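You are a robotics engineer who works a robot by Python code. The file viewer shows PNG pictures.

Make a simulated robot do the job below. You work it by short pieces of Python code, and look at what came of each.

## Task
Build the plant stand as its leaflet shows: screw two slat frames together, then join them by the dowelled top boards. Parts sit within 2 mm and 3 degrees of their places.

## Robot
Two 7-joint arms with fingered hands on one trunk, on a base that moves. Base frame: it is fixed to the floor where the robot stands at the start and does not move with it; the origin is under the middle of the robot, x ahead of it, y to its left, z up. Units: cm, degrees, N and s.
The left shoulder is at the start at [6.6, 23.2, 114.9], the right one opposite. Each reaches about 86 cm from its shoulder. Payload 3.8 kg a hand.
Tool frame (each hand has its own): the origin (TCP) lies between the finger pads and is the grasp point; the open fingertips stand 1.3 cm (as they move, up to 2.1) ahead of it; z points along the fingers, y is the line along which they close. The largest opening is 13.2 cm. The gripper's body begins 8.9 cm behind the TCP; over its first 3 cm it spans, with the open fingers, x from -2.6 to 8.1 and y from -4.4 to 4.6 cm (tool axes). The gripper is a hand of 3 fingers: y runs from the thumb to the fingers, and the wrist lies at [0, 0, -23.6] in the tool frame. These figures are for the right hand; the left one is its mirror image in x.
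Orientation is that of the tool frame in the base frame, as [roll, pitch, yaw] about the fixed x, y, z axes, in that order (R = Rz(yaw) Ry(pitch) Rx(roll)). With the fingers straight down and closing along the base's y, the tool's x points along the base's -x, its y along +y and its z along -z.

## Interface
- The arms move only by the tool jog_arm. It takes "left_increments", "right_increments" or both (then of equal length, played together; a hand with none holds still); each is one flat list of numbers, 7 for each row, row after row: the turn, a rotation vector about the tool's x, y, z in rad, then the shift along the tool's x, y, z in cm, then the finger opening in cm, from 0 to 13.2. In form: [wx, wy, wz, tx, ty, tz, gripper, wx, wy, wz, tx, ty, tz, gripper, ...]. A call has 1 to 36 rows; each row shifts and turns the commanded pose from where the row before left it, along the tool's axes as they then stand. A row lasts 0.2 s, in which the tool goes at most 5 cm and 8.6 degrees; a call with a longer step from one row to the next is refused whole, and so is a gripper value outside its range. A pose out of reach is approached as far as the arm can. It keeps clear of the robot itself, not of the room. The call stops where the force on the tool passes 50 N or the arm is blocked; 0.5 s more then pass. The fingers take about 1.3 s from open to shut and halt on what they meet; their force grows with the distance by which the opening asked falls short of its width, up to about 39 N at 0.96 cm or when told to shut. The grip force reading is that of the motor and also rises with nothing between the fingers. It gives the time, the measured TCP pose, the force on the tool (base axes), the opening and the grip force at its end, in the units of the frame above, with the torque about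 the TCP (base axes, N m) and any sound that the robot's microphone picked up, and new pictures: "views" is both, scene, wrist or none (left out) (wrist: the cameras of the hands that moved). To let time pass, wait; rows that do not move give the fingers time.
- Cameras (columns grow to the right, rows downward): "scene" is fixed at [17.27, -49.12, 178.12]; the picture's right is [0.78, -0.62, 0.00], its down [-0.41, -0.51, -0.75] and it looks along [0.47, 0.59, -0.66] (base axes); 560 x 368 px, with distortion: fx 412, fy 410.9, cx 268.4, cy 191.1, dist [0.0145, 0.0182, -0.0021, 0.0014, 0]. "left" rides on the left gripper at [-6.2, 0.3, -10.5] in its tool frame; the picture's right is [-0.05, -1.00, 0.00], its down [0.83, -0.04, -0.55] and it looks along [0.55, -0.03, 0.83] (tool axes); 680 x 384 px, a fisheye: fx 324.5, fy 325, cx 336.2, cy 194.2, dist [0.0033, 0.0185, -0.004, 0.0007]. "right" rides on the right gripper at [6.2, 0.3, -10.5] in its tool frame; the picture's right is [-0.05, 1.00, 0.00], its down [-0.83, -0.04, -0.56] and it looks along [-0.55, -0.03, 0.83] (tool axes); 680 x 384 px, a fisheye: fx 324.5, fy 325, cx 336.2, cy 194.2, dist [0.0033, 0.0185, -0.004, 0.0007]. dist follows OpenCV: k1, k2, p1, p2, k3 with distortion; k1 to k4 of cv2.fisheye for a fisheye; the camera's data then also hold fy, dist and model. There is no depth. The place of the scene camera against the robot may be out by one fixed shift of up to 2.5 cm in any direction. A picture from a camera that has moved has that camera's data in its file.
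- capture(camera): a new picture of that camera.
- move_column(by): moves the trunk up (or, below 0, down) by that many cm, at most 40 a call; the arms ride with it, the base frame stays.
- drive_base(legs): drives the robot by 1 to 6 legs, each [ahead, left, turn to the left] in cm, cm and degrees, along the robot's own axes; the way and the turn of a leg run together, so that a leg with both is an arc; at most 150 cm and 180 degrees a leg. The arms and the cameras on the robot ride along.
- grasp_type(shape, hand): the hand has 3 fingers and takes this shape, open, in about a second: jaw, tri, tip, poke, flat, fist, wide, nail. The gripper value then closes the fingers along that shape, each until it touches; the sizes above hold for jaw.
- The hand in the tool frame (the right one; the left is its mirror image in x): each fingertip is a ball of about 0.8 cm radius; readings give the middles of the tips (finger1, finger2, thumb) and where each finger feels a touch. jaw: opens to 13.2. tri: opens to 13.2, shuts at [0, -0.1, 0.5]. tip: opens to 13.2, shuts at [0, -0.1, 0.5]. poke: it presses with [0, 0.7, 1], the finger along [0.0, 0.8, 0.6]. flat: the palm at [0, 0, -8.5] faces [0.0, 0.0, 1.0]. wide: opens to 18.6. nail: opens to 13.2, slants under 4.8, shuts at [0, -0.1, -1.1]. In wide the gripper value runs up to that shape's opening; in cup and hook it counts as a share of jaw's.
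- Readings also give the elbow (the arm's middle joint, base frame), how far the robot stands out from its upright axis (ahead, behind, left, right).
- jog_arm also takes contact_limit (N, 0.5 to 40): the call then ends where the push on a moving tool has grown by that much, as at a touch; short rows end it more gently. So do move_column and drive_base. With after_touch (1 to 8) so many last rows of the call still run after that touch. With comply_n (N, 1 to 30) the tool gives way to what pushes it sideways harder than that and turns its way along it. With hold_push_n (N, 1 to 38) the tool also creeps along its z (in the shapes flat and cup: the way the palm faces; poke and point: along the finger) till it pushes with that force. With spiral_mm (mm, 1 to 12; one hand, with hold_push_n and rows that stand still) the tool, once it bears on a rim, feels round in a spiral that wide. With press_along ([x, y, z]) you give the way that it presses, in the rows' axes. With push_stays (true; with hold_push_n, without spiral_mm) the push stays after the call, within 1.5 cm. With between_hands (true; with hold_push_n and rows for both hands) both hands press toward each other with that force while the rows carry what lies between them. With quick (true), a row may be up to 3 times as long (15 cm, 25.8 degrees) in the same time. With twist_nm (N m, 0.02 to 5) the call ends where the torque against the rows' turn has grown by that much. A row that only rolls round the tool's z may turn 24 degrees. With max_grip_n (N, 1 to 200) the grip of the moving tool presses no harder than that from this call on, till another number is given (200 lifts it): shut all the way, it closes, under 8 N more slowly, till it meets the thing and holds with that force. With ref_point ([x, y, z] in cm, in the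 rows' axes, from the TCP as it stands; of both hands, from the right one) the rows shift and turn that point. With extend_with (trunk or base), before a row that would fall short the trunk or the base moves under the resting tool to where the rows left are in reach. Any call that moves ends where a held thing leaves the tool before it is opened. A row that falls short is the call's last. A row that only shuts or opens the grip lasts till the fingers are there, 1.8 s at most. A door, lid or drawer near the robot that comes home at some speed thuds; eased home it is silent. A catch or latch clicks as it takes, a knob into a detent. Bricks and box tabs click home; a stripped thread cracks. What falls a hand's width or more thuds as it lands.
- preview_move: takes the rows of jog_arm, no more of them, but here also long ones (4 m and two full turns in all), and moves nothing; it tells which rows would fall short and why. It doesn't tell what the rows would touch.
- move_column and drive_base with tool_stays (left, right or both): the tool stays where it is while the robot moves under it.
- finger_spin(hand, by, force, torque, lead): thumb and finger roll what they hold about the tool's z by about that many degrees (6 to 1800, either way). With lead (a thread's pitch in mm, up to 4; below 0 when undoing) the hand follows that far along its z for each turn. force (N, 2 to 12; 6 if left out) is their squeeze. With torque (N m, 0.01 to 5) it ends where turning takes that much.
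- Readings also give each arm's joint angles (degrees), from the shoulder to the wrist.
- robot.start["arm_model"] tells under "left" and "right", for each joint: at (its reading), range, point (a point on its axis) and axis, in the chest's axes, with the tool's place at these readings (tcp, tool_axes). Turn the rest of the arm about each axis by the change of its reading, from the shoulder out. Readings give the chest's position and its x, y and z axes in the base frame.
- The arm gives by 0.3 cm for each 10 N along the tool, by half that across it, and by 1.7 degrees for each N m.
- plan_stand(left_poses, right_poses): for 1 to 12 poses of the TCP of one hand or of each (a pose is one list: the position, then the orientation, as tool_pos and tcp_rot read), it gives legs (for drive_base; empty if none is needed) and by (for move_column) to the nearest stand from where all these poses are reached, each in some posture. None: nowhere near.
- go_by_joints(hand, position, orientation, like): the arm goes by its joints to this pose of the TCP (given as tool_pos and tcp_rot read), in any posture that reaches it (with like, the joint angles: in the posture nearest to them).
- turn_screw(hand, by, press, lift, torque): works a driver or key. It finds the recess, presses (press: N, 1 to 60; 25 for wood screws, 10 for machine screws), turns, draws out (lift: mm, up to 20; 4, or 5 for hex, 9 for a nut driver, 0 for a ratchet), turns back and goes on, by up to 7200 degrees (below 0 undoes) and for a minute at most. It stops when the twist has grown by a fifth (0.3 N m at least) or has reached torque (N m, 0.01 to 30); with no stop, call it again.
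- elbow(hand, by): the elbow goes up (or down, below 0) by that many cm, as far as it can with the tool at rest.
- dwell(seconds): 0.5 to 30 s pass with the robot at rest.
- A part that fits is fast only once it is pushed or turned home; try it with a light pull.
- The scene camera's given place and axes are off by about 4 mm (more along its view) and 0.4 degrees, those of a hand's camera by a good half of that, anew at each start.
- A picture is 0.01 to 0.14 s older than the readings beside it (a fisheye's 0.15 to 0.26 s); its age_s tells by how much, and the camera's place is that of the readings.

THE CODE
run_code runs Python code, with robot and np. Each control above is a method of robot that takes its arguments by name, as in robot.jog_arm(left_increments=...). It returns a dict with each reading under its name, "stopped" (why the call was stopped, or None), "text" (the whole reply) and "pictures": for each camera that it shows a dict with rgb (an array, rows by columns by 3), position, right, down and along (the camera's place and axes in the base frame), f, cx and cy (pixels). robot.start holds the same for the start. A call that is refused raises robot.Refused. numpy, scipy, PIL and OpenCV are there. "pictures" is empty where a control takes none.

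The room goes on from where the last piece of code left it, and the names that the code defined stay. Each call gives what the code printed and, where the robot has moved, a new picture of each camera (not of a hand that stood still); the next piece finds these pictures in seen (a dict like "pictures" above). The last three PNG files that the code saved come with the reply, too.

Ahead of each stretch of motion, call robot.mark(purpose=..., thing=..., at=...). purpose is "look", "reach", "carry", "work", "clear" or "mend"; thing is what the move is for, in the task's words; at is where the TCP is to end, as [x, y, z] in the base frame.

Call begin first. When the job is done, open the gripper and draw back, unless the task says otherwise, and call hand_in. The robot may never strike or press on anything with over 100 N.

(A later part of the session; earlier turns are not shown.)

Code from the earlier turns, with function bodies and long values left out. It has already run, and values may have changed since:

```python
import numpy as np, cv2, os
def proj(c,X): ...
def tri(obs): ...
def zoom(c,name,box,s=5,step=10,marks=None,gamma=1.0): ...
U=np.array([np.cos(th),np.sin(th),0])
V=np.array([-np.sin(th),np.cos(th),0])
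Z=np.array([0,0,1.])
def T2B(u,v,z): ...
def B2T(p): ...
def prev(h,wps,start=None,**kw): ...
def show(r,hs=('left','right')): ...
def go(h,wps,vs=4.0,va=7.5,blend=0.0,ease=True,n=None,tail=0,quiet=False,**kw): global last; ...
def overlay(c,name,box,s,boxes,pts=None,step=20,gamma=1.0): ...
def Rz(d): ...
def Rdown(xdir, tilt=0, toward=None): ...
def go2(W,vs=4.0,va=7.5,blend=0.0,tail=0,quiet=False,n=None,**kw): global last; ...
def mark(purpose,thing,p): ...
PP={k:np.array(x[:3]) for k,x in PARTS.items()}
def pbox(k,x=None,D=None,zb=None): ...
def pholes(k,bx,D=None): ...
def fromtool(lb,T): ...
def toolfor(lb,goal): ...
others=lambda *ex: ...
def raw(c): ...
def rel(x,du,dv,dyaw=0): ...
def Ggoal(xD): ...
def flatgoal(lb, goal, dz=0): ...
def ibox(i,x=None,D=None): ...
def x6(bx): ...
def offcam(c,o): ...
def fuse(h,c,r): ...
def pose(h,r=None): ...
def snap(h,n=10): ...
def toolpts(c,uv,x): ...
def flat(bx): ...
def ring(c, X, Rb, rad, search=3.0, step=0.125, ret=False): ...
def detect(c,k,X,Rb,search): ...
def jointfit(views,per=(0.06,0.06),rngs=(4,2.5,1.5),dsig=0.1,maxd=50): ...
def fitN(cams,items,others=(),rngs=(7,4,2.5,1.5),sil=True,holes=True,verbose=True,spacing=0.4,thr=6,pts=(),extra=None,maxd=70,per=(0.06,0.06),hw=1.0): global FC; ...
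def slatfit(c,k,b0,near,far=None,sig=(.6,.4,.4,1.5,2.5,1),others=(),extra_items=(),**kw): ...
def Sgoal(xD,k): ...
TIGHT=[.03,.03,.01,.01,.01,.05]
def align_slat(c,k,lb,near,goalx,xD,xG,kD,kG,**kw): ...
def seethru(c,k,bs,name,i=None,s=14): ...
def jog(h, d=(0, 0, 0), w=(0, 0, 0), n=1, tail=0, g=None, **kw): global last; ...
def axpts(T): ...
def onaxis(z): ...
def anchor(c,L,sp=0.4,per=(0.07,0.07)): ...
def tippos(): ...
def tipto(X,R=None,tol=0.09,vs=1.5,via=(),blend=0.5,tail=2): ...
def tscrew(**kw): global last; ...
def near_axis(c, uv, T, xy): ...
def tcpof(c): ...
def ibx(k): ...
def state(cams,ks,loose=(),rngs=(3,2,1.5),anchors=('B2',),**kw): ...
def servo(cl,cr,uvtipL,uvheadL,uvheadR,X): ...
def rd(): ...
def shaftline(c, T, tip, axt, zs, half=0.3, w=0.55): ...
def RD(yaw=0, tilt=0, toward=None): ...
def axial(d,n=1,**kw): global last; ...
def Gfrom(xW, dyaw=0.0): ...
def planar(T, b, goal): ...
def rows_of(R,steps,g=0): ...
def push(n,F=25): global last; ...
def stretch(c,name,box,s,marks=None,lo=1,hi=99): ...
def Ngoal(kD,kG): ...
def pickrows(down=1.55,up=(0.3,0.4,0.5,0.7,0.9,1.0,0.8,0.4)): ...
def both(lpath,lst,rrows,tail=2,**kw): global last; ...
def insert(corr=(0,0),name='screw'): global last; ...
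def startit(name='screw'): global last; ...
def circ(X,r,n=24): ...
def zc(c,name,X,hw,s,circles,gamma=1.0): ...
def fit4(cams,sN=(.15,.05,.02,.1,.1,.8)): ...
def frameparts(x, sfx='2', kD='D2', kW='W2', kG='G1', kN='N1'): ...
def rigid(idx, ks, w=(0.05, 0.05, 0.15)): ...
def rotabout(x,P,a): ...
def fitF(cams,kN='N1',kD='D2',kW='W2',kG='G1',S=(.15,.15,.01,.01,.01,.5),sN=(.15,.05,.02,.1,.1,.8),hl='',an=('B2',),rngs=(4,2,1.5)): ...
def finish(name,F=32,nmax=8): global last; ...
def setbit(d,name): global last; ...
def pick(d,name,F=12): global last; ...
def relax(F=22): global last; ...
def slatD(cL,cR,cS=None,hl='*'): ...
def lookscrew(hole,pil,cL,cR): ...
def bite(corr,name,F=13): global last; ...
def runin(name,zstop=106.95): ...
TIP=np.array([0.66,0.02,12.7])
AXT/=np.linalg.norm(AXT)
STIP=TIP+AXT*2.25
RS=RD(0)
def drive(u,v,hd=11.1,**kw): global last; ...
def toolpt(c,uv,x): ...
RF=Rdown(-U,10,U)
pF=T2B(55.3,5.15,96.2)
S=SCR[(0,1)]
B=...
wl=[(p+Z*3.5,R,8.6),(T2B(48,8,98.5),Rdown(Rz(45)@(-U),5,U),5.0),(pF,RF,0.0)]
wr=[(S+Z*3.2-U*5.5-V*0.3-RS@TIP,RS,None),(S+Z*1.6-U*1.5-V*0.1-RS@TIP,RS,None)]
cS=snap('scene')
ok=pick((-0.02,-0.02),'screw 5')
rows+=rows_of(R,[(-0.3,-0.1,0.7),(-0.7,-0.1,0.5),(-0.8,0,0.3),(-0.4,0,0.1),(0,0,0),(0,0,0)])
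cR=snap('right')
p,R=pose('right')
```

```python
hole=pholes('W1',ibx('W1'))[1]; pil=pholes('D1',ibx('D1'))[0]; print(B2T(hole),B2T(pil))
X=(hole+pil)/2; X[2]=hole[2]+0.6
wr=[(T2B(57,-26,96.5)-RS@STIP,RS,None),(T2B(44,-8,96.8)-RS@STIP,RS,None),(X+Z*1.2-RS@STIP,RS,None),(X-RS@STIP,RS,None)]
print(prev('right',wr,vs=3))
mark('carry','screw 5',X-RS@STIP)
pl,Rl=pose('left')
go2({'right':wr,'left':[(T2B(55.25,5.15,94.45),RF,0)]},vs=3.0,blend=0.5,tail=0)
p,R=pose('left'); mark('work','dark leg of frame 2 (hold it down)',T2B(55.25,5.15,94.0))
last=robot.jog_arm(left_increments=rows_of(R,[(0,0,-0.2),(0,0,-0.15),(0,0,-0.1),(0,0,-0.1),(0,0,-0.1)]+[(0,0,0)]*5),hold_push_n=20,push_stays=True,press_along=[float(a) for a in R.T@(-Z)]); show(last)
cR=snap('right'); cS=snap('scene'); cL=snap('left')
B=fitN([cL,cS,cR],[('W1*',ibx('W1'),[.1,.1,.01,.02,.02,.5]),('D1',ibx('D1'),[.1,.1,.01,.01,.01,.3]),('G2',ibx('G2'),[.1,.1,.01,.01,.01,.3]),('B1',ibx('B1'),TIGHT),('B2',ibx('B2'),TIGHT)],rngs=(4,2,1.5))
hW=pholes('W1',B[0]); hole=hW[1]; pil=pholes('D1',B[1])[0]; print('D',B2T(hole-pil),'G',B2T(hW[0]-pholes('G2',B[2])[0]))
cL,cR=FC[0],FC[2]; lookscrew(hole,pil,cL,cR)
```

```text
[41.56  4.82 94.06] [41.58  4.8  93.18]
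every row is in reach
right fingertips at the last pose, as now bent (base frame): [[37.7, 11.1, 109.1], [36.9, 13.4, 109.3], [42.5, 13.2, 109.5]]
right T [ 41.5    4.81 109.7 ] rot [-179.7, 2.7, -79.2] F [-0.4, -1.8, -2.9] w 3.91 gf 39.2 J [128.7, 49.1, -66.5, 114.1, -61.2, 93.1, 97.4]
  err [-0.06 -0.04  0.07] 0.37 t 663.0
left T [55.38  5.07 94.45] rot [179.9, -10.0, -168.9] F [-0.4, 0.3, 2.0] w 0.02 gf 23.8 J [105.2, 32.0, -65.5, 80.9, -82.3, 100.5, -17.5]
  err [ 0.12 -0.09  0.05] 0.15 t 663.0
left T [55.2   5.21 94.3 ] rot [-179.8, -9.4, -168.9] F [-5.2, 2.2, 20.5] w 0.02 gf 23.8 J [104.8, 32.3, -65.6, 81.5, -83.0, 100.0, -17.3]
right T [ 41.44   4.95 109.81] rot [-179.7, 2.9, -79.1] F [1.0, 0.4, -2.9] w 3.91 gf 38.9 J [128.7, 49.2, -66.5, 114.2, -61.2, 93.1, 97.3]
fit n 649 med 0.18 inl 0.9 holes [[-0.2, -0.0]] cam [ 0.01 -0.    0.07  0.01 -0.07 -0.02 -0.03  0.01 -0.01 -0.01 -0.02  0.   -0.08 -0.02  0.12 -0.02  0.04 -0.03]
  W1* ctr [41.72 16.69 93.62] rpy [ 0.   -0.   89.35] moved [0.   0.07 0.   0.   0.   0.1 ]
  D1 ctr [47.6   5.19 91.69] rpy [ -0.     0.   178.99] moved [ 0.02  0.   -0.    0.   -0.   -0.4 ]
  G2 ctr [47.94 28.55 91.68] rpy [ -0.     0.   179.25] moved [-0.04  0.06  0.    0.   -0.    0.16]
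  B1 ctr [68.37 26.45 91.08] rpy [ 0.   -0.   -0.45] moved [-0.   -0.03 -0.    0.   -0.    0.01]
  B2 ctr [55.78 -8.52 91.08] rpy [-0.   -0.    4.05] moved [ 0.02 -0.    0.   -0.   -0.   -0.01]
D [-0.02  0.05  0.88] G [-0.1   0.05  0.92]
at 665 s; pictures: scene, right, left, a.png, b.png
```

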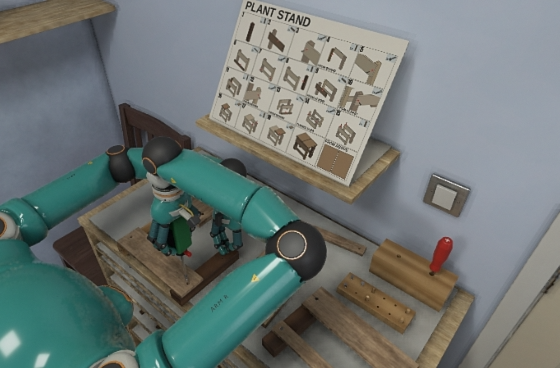

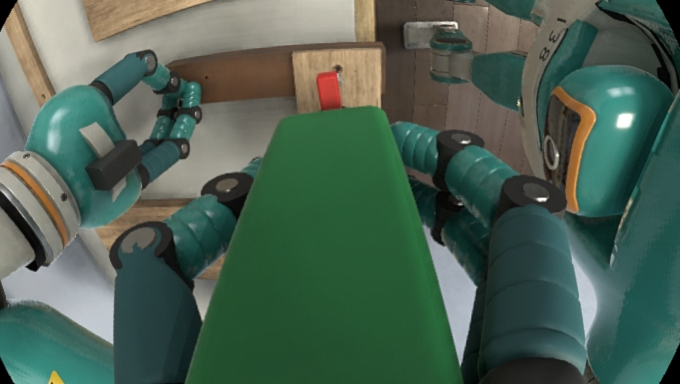

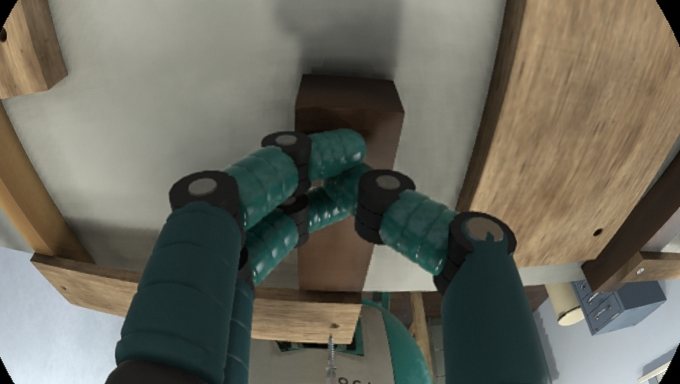

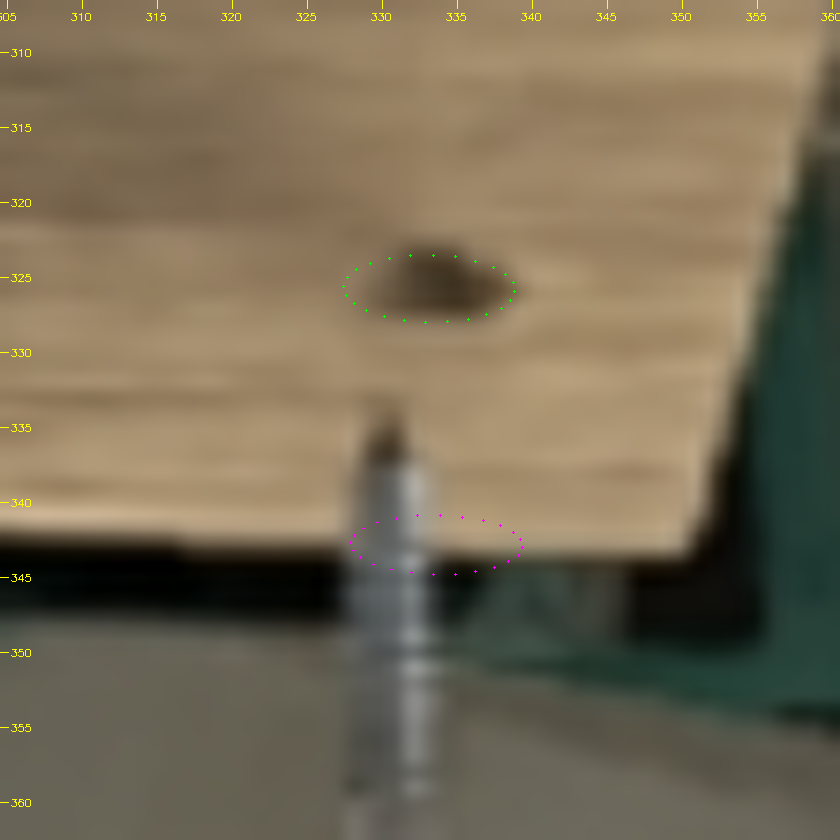

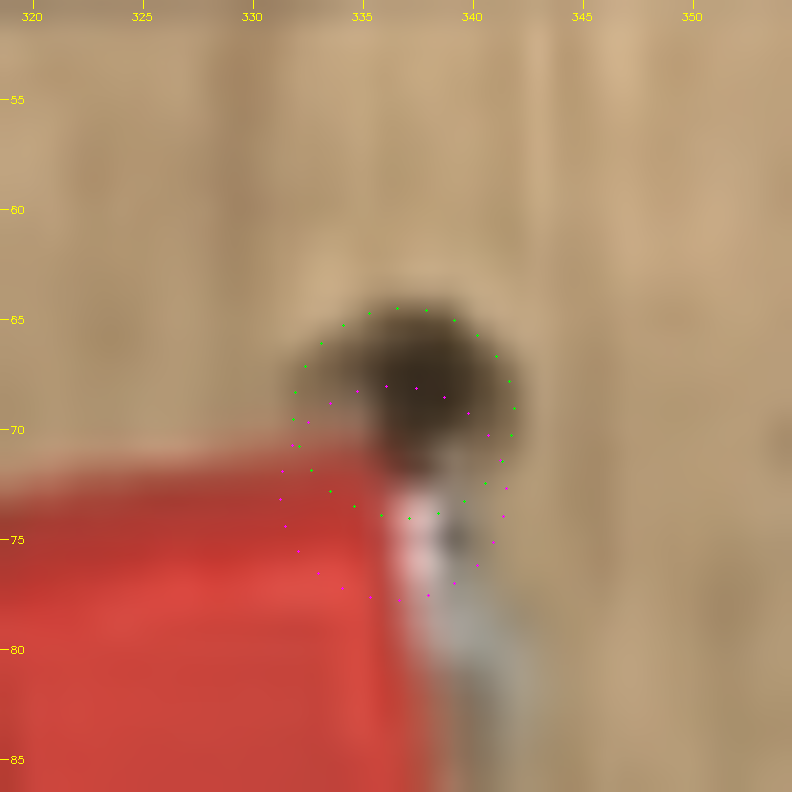

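```python
Xp,res=tri([(cL,(330.2,333.8)),(cR,(337.8,72.0))]); print('point',B2T(Xp),res,'minus hole',B2T(Xp-hole),'minus pil',B2T(Xp-pil))
p,R=pose('right'); print('model point',B2T(p+R@STIP),'in tool',(Xp-p)@R, STIP)
zoom(cL,'a.png',(305,315,360,384),12,5); overlay(cR,'b.png',(150,20,420,130),5,B[:2]); overlay(cL,'c.png',(240,50,460,360),3,B[:2])
```

```text
point [41.5   5.03 94.64] [0.06, 0.06] minus hole [-0.08  0.14  0.58] minus pil [-0.1   0.19  1.46]
model point [41.41  4.86 94.8 ] in tool [ 0.6  -0.06 15.11] [ 0.76  0.03 14.95]
at 665 s; pictures: a.png, b.png, c.png
```

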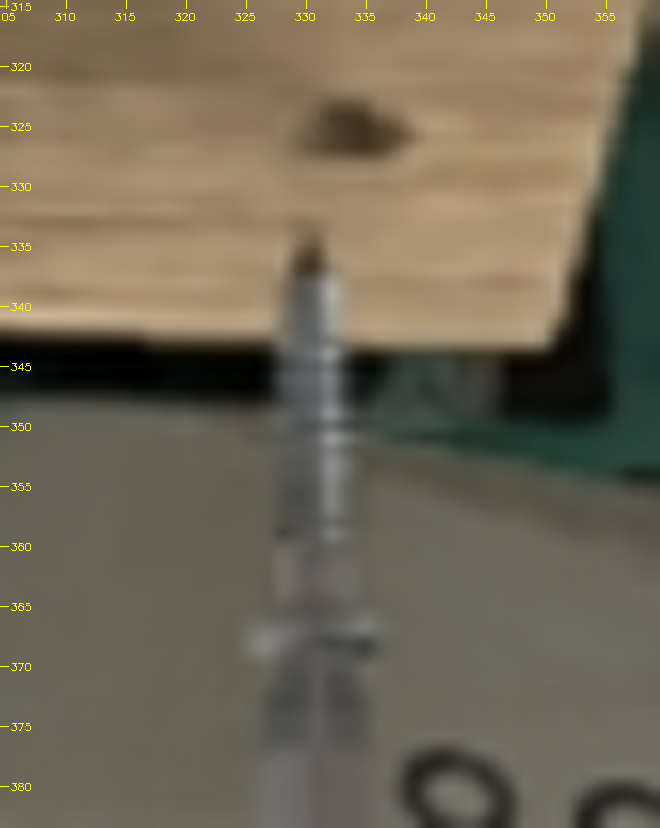

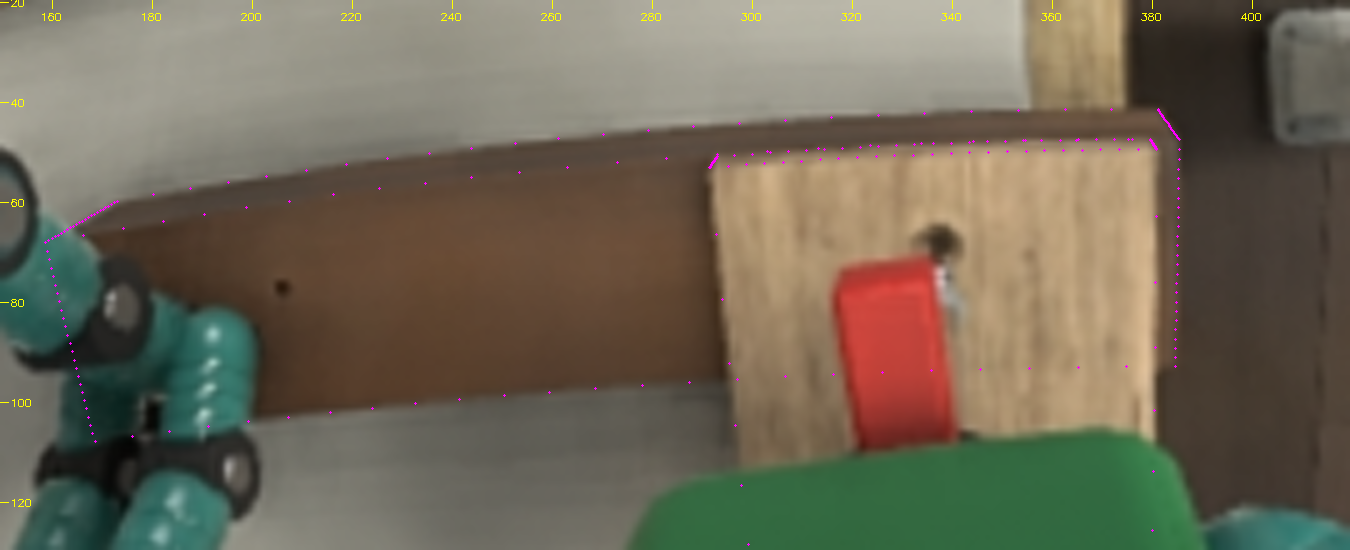

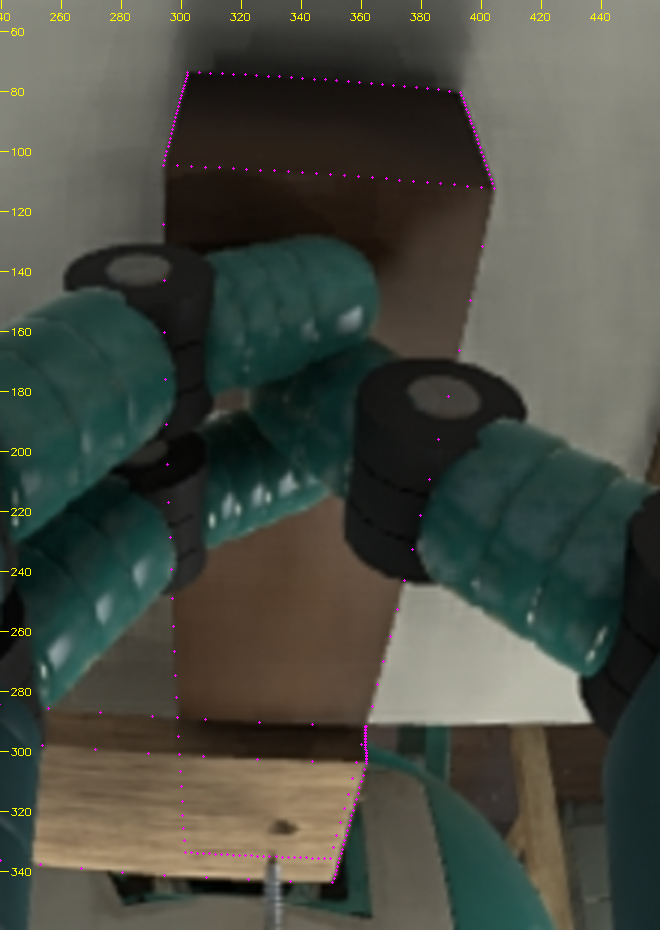

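```python
STIP=(Xp-p)@R*0.7+STIP*0.3
jog('right',(0.08,-0.19,-0.3),tail=2)
def look2(kS,kL,i,j,anch=('B1','B2'),sS=(.08,.08,.01,.02,.02,.3),sL=(.08,.08,.01,.01,.01,.3)):
    global cL,cR,cS,hole,pil,B
    cR=snap('right'); cS=snap('scene'); cL=snap('left')
    B=fitN([cL,cS,cR],[(kS+'*',ibx(kS),list(sS)),(kL,ibx(kL),list(sL))]+[(k,ibx(k),TIGHT) for k in anch],rngs=(4,2,1.5),verbose=False)
    hole=pholes(kS,B[0])[i]; pil=pholes(kL,B[1])[j]; print(kS,flat(B[0]),kL,flat(B[1]),'hole',B2T(hole),'hole-pil',B2T(hole-pil))
    cL,cR=FC[0],FC[2]; lookscrew(hole,pil,cL,cR); print('hole px L',proj(cL,hole),'R',proj(cR,hole))
PP['W1']=flat(B[0]); PP['D1']=flat(B[1])
look2('W1','D1',1,0)
```

```text
right T [ 41.7    4.49 109.43] rot [-179.7, 2.9, -79.1] F [0.2, -0.2, -3.4] w 3.91 gf 38.8 J [128.1, 49.8, -66.6, 114.6, -61.6, 92.9, 96.9]
W1 [41.74 16.7  89.39] D1 [ 47.61   5.18 178.94] hole [41.61  4.9  94.07] hole-pil [-0.01  0.07  0.89]
hole px L [[333.19 325.77]] R [[339.25  74.23]]
at 667 s; pictures: scene, right, a.png, b.png
```

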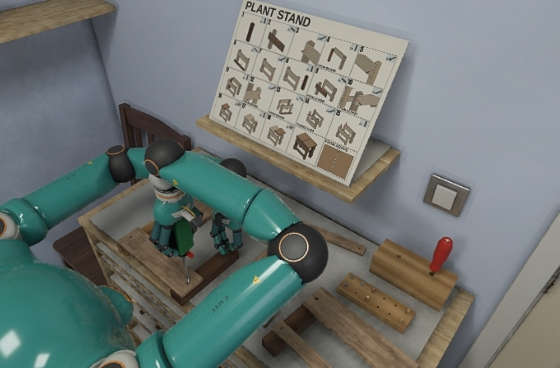

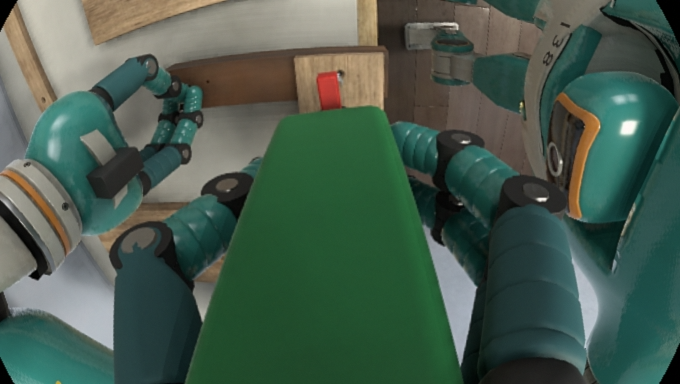

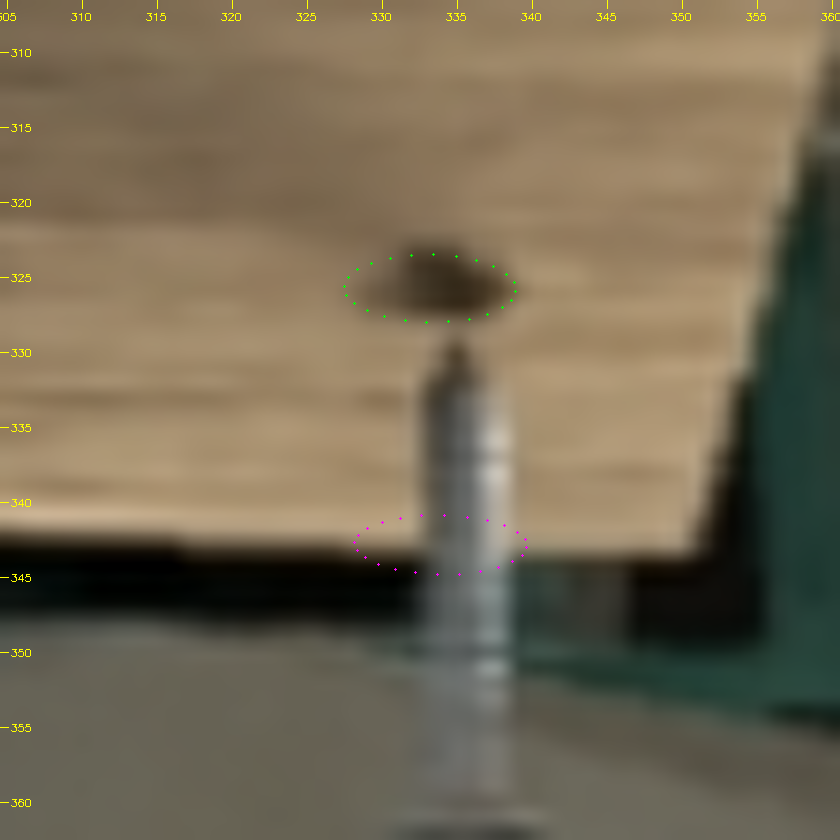

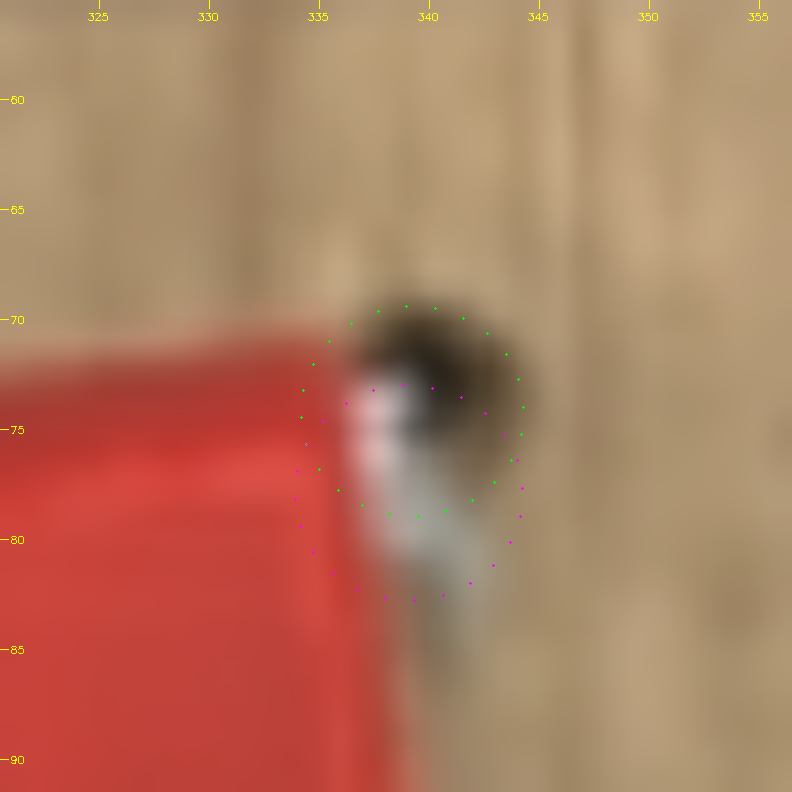

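```python
Xp,res=tri([(cL,(335.0,329.0)),(cR,(337.8,72.0))]); print('point',B2T(Xp),res,'minus hole',B2T(Xp-hole),'minus pil',B2T(Xp-pil))
e=B2T((hole+pil)/2-Xp); jog('right',(e[0],e[1],-0.12),tail=2)
look2('W1','D1',1,0)
```

```text
point [41.7   4.71 94.33] [0.07, 0.07] minus hole [ 0.09 -0.19  0.26] minus pil [ 0.08 -0.13  1.16]
right T [ 41.61   4.79 109.25] rot [-179.7, 2.9, -79.1] F [-0.5, 0.1, -3.5] w 3.91 gf 38.9 J [128.1, 49.4, -66.7, 114.5, -61.7, 92.8, 97.1]
W1 [41.74 16.7  89.38] D1 [ 47.62   5.18 178.96] hole [41.61  4.91 94.07] hole-pil [-0.01  0.07  0.89]
hole px L [[333.11 325.8 ]] R [[338.52  72.44]]
at 667 s; pictures: scene, a.png, b.png
```

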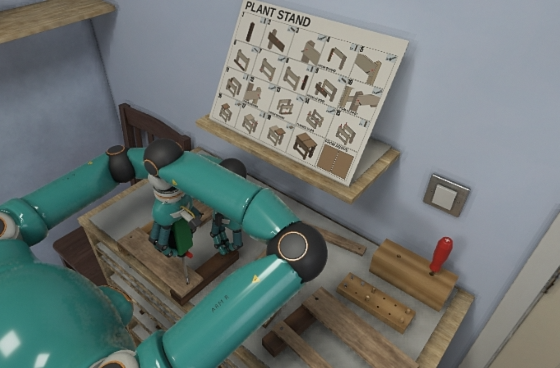

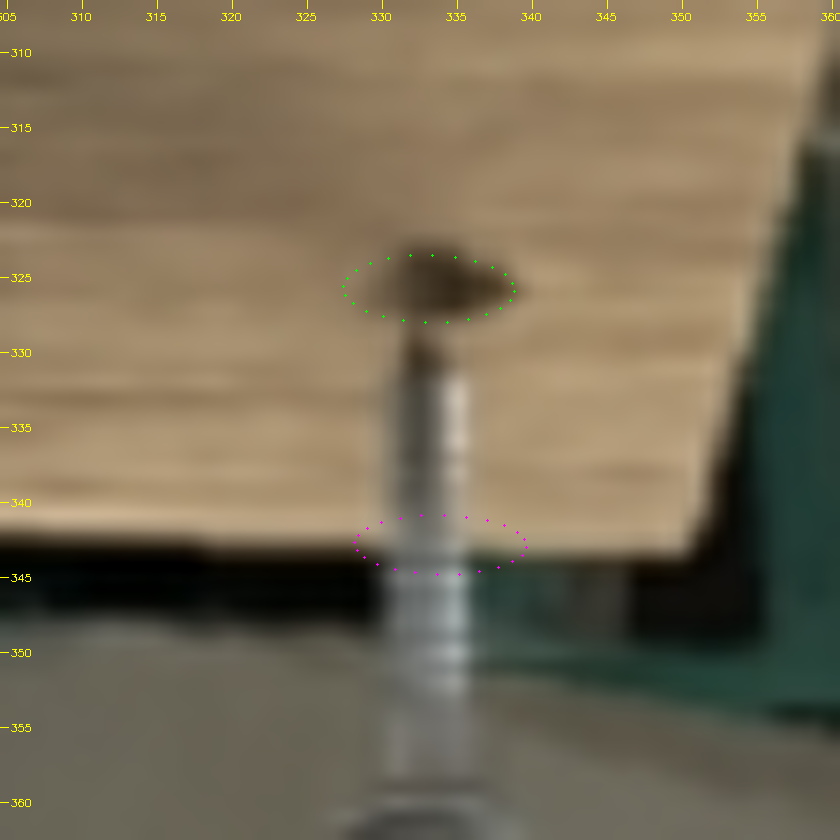

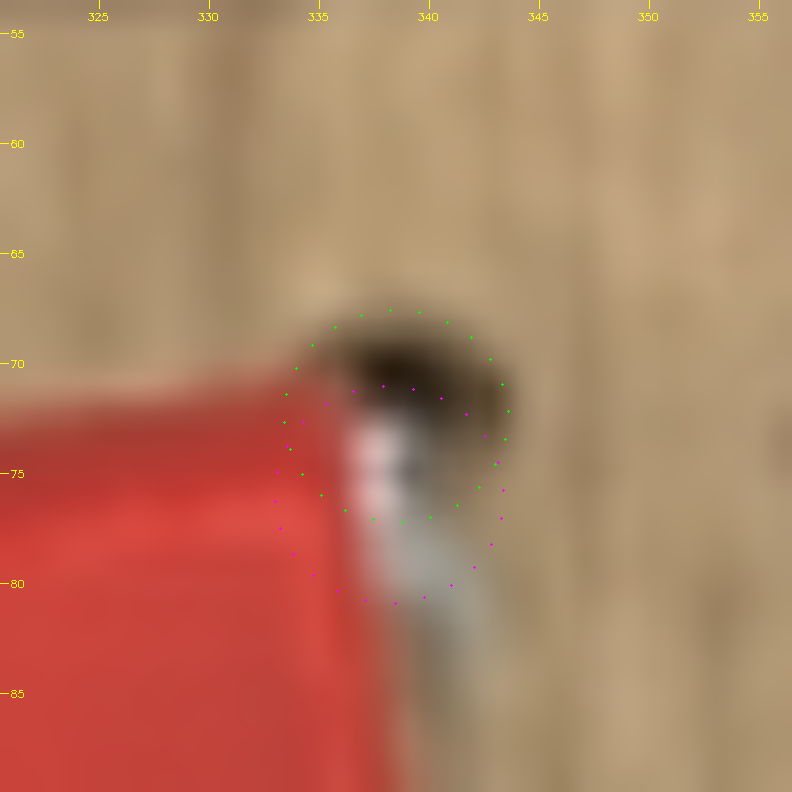

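```python
z=insert((-0.02,-0.06),'screw 5')
look2('W1','D1',1,0); show(last)
```

```text
t 669.1 z 107.98 F [0.0, -0.8, -2.6] M [0.02, 0.02, 0.0] None stopped in row 6 (right hand): the force on the tool changed by as much as was asked; the commanded pose now lies on the row's line, as far along as the tool got []
point z 93.08
W1 [41.73 16.71 89.47] D1 [ 47.61   5.17 178.93] hole [41.62  4.91 94.07] hole-pil [0.01 0.08 0.89]
hole px L [[332.91 325.64]] R [[338.13  76.3 ]]
STOPPED stopped in row 6 (right hand): the force on the tool changed by as much as was asked; the commanded pose now lies on the row's line, as far along as the tool got
left T [55.21  5.2  94.29] rot [-179.8, -9.4, -168.9] F [-4.2, 3.4, 20.1] w 0.02 gf 24.1 J [104.8, 32.3, -65.6, 81.5, -83.0, 100.0, -17.4]
right T [ 41.46   4.64 107.98] rot [-179.7, 2.9, -79.1] F [0.0, -0.8, -2.6] w 3.91 gf 38.6 J [127.0, 49.3, -67.4, 115.8, -63.0, 91.7, 97.7]
at 669 s; pictures: scene, right, a.png, b.png
```

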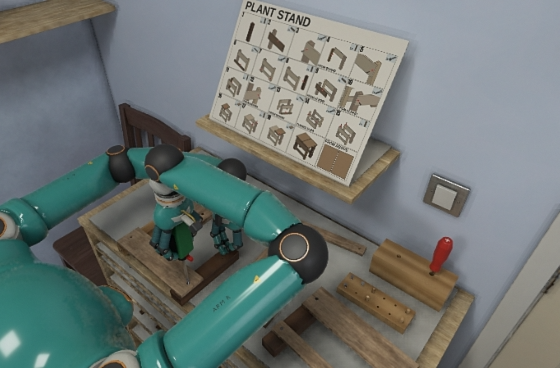

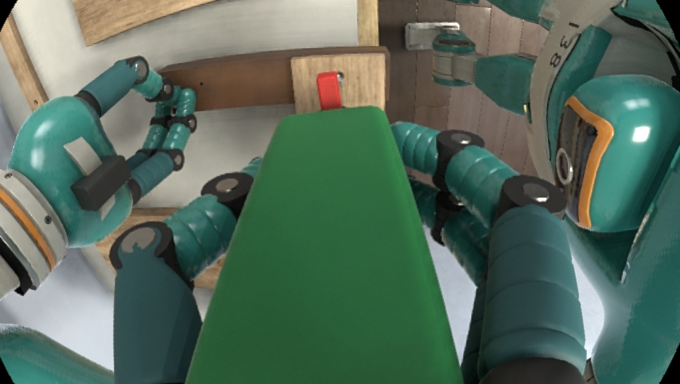

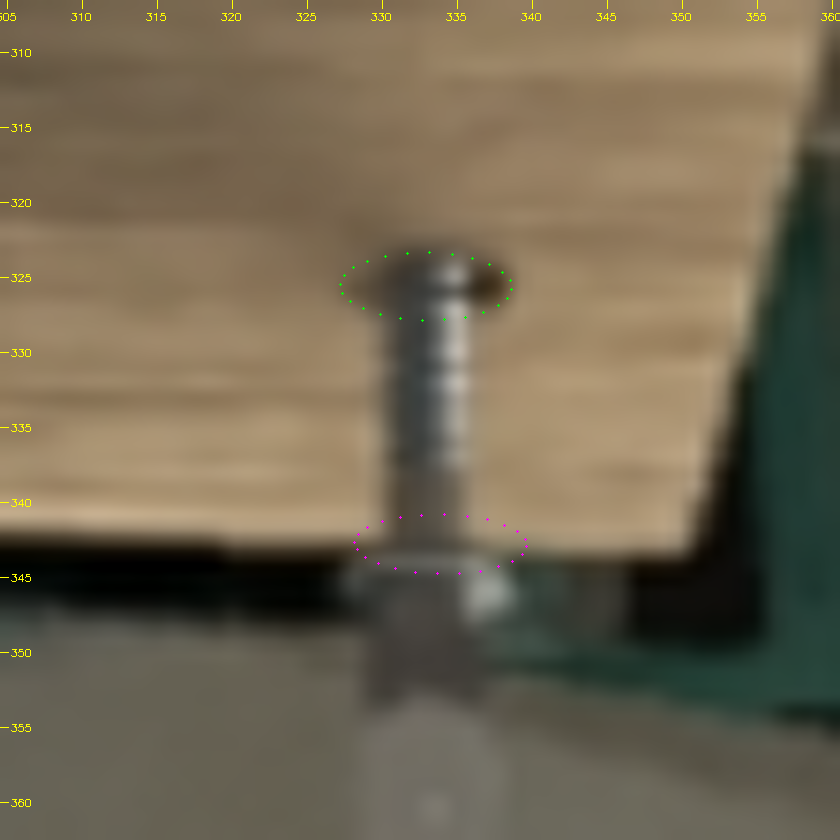

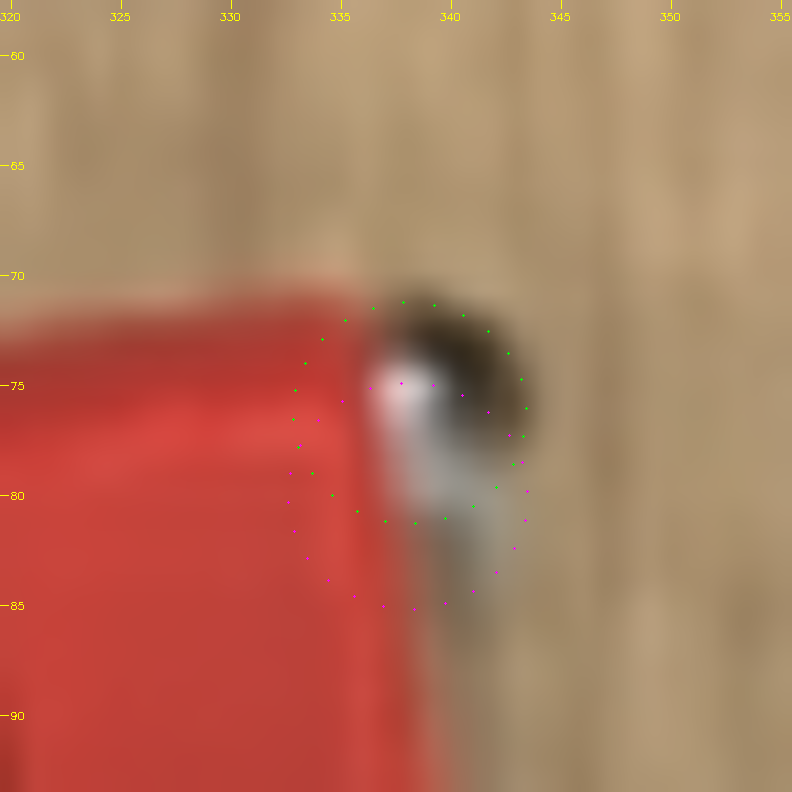

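```python
ok=bite((0,-0.08),'screw 5'); print(ok)
if ok: runin('screw 5')
look2('W1','D1',1,0); show(last)
```

```text
t 671.8 z 107.56 F [0.0, -0.9, 9.8] M [-0.03, -0.09, 0.0] None None []
sunk 0.49
True
t 673.2 z 107.57 F [1.7, -0.3, 20.0] M [0.02, -0.28, -0.06] None None []
t 674.0 z 107.79 F [-0.2, 0.3, -1.4] M [0.03, 0.04, -0.03] None stopped in row 1 (right hand): the force on the tool passed its limit at 83 N (the readings are from after the stop); the commanded pose is now the measured one []
    ['stops so far: 1, the hardest at 83 N', 'stopped in row 1 (right hand): the force on the tool passed its limit at 83 N (the readings are from after the stop); the commanded pose is now the measured one']
t 674.6 z 107.69 F [-0.7, -2.0, 19.3] M [-0.14, 0.17, 0.02] None None []
    ['stops so far: 1, the hardest at 83 N']
t 675.5 z 107.69 F [-0.3, -0.9, 21.2] M [-0.02, 0.05, 0.0] None None []
    ['stops so far: 1, the hardest at 83 N']
t 676.3 z 107.61 F [-0.3, -1.5, 19.5] M [-0.1, 0.04, -0.01] None None []
    ['stops so far: 1, the hardest at 83 N']
t 677.0 z 107.72 F [0.6, -2.0, 21.2] M [-0.11, -0.08, 0.03] None None []
    ['stops so far: 1, the hardest at 83 N']
t 677.6 z 107.72 F [0.3, -1.3, 21.6] M [-0.12, -0.09, -0.01] None None []
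    ['stops so far: 1, the hardest at 83 N']
W1 [41.82 16.56 89.51] D1 [ 47.7    5.12 178.82] hole [41.72  4.76 94.07] hole-pil [ 0.01 -0.03  0.89]
hole px L [[334.39 331.02]] R [[342.1   74.79]]
left T [55.45  5.18 93.89] rot [-179.0, -9.1, -169.2] F [-0.2, 1.4, 12.8] w 0.02 gf 23.9 J [104.2, 32.7, -65.5, 82.0, -83.4, 98.9, -17.7]
right T [ 41.74   4.7  107.72] rot [-178.6, 3.2, -79.2] F [0.3, -1.3, 21.6] w 3.38 gf 39.3 J [126.5, 49.4, -67.4, 116.8, -64.6, 91.1, 98.3]
at 683 s; hardest force stop 83 N; pictures: scene, right, left, a.png, b.png
```

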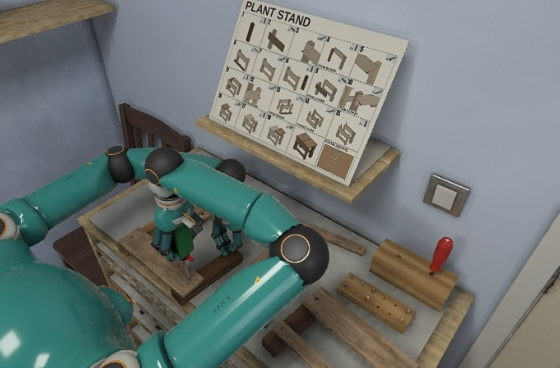

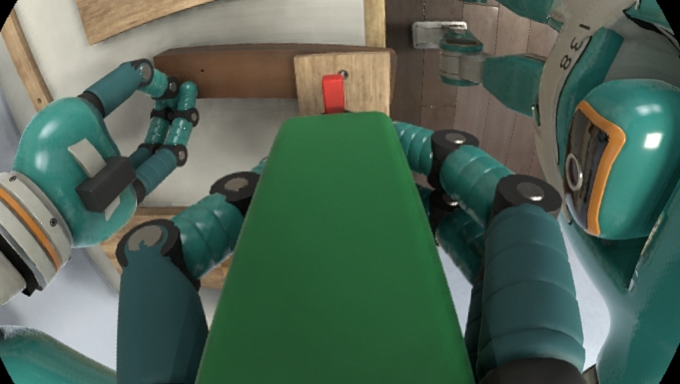

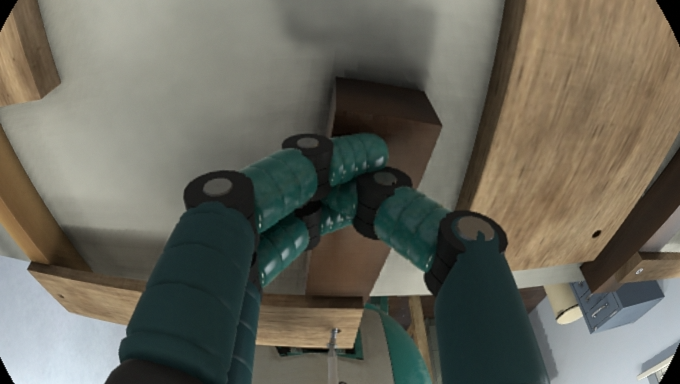

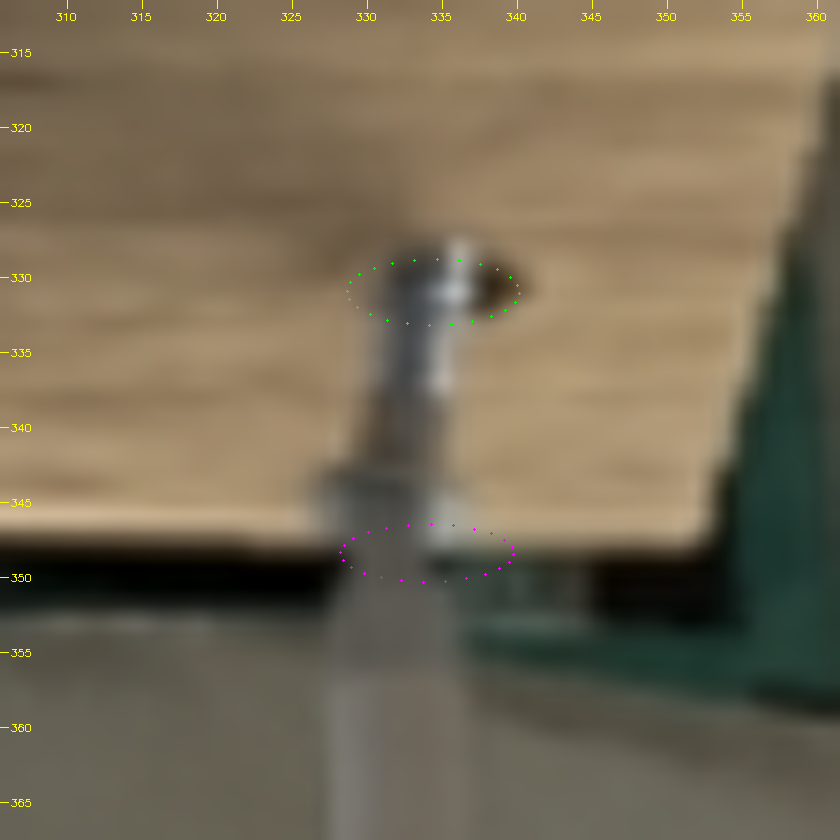

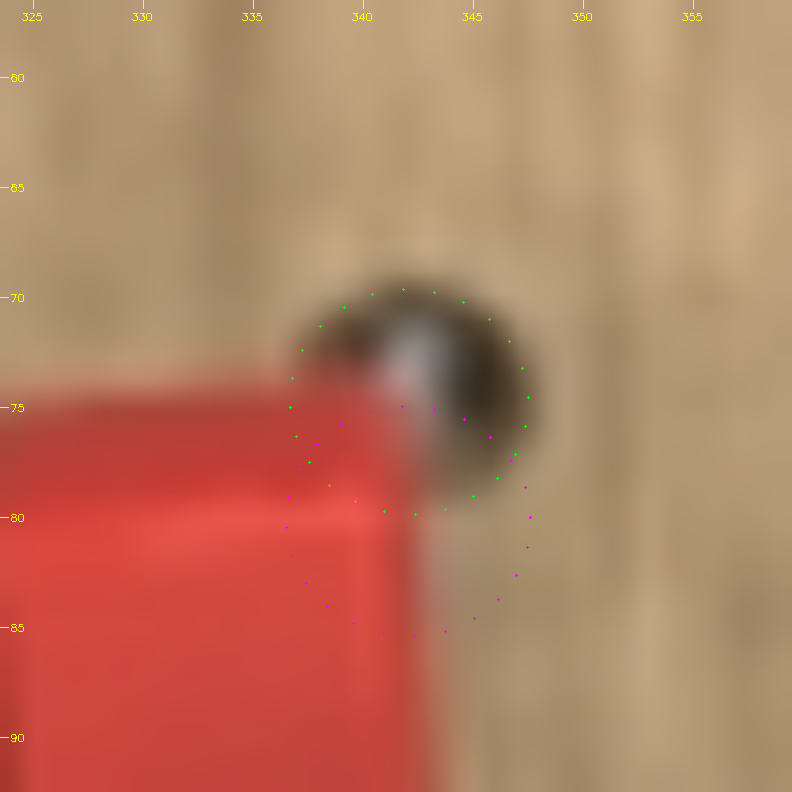

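```python
print(last['text'])
for da in (-4,-6):
    xd=rotabout(PP['D1'],np.array([41.6,4.85]),da)
    Bq=fitN([cL,cS,cR],[('W1*',ibx('W1'),[.15,.15,.05,.3,.3,.6]),('D1',pbox('D1',xd),[.3,.5,.05,.5,.5,2]),('G2',ibx('G2'),[.1,.1,.01,.01,.01,.3]),('B1',ibx('B1'),TIGHT),('B2',ibx('B2'),TIGHT)],rngs=(10,6,4,2,1.5))
B=Bq; overlay(FC[0],'a.png',(0,30,680,384),2,B); overlay(FC[2],'b.png',(130,20,430,140),4,B[:2]); overlay(FC[1],'c.png',(150,210,270,320),8,B[:2])
print('hole',B2T(pholes('W1',B[0])[1]),'pil',B2T(pholes('D1',B[1])[0]))
```

```text
time_s: 677.6
left_tool_pos: [53.42, 15.76, 93.89]
left_tcp_rot: [-179.0, -9.1, -169.2]
left_force: [-0.2, 1.4, 12.8]
left_mean force: [0.03, 1.0, 12.37]
left_wrist_torque: [-0.02, -0.12, -0.04]
left_grip_width: 0.02
left_grasp_force: 23.9
left_shape: jaw
left_fingertips: [[-1.19, -0.78, -0.06], [1.18, -0.32, 0.26], [0.05, 0.38, -0.06]]
left_touch: [[-1.42, -0.9, 0.49], [0.64, -0.16, 0.62], [-0.19, 0.34, 0.51]]
left_joint angles: [104.2, 32.7, -65.5, 82.0, -83.4, 98.9, -17.7]
left_elbow: [39.99, 40.88, 113.64]
right_tool_pos: [40.05, 12.65, 107.72]
right_tcp_rot: [-178.6, 3.2, -79.2]
right_force: [0.3, -1.3, 21.6]
right_mean force: [-0.32, -1.5, 20.86]
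right_wrist_torque: [-0.12, -0.09, -0.01]
right_grip_width: 3.38
right_grasp_force: 39.3
right_shape: jaw
right_fingertips: [[1.2, 2.25, 0.53], [-1.21, 2.29, 0.42], [0.01, -2.32, 0.25]]
right_touch: [[1.05, 2.14, 0.48], [-1.24, 2.17, 0.35], [-0.06, -2.05, 0.12]]
right_joint angles: [126.5, 49.4, -67.4, 116.8, -64.6, 91.1, 98.3]
right_elbow: [47.03, -17.74, 127.52]
right joints allow a turn about the tool's z of: [100.0, -280.0]
trunk travel left (down, up): [-42.8, 5.4]
robot x, y, heading: [6.91, 7.32, 11.1]
stands out: [58.0, 28.0, 33.2, 38.1]
chest position: [8.66, 7.86, 113.06]
chest axes: [[0.9257, 0.1801, -0.3326], [-0.1909, 0.9816, 0.0], [0.3264, 0.0635, 0.9431]]
stops so far: 1, the hardest at 83 N
fit n 676 med 0.21 inl 0.91 holes [[0.6, -0.2], [-0.4, 0.0]] cam [-0.01  0.03  0.05 -0.03 -0.07  0.04 -0.04  0.02 -0.02 -0.02 -0.03  0.   -0.12  0.04  0.08 -0.05  0.02 -0.05]
  W1* ctr [41.85 16.55 93.63] rpy [ 0.06  0.05 89.66] moved [ 0.13 -0.14  0.01 -0.05  0.06  0.32]
  D1 ctr [47.71  4.5  91.67] rpy [ -0.03   0.26 174.03] moved [ 0.11 -0.27 -0.02  0.01 -0.26 -0.95]
  G2 ctr [47.95 28.58 91.68] rpy [ -0.     0.   179.39] moved [-0.04  0.09  0.    0.   -0.    0.3 ]
  B1 ctr [68.37 26.45 91.08] rpy [ 0.   -0.   -0.45] moved [-0.   -0.03 -0.    0.   -0.    0.01]
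  B2 ctr [55.79 -8.52 91.08] rpy [-0.   -0.    4.05] moved [ 0.03 -0.    0.   -0.   -0.   -0.01]
fit n 666 med 0.2 inl 0.91 holes [[0.5, -0.1], [-0.4, 0.0]] cam [-0.01  0.03  0.05 -0.03 -0.07  0.04 -0.03  0.01 -0.02 -0.01 -0.03  0.   -0.11  0.04  0.08 -0.05  0.02 -0.05]
  W1* ctr [41.84 16.55 93.63] rpy [ 0.05  0.04 89.64] moved [ 0.12 -0.14  0.01 -0.04  0.05  0.29]
  D1 ctr [47.71  4.5  91.67] rpy [ -0.03   0.24 174.03] moved [ 0.11 -0.06 -0.02  0.   -0.24  1.05]
  G2 ctr [47.96 28.58 91.68] rpy [ -0.     0.   179.39] moved [-0.03  0.09  0.    0.   -0.    0.3 ]
  B1 ctr [68.37 26.45 91.08] rpy [ 0.   -0.   -0.45] moved [-0.01 -0.03 -0.    0.   -0.    0.01]
  B2 ctr [55.78 -8.52 91.08] rpy [-0.   -0.    4.05] moved [ 0.03 -0.    0.   -0.   -0.   -0.01]
hole [41.77  4.75 94.08] pil [41.7   4.67 93.13]
at 683 s; pictures: a.png, b.png, c.png
```

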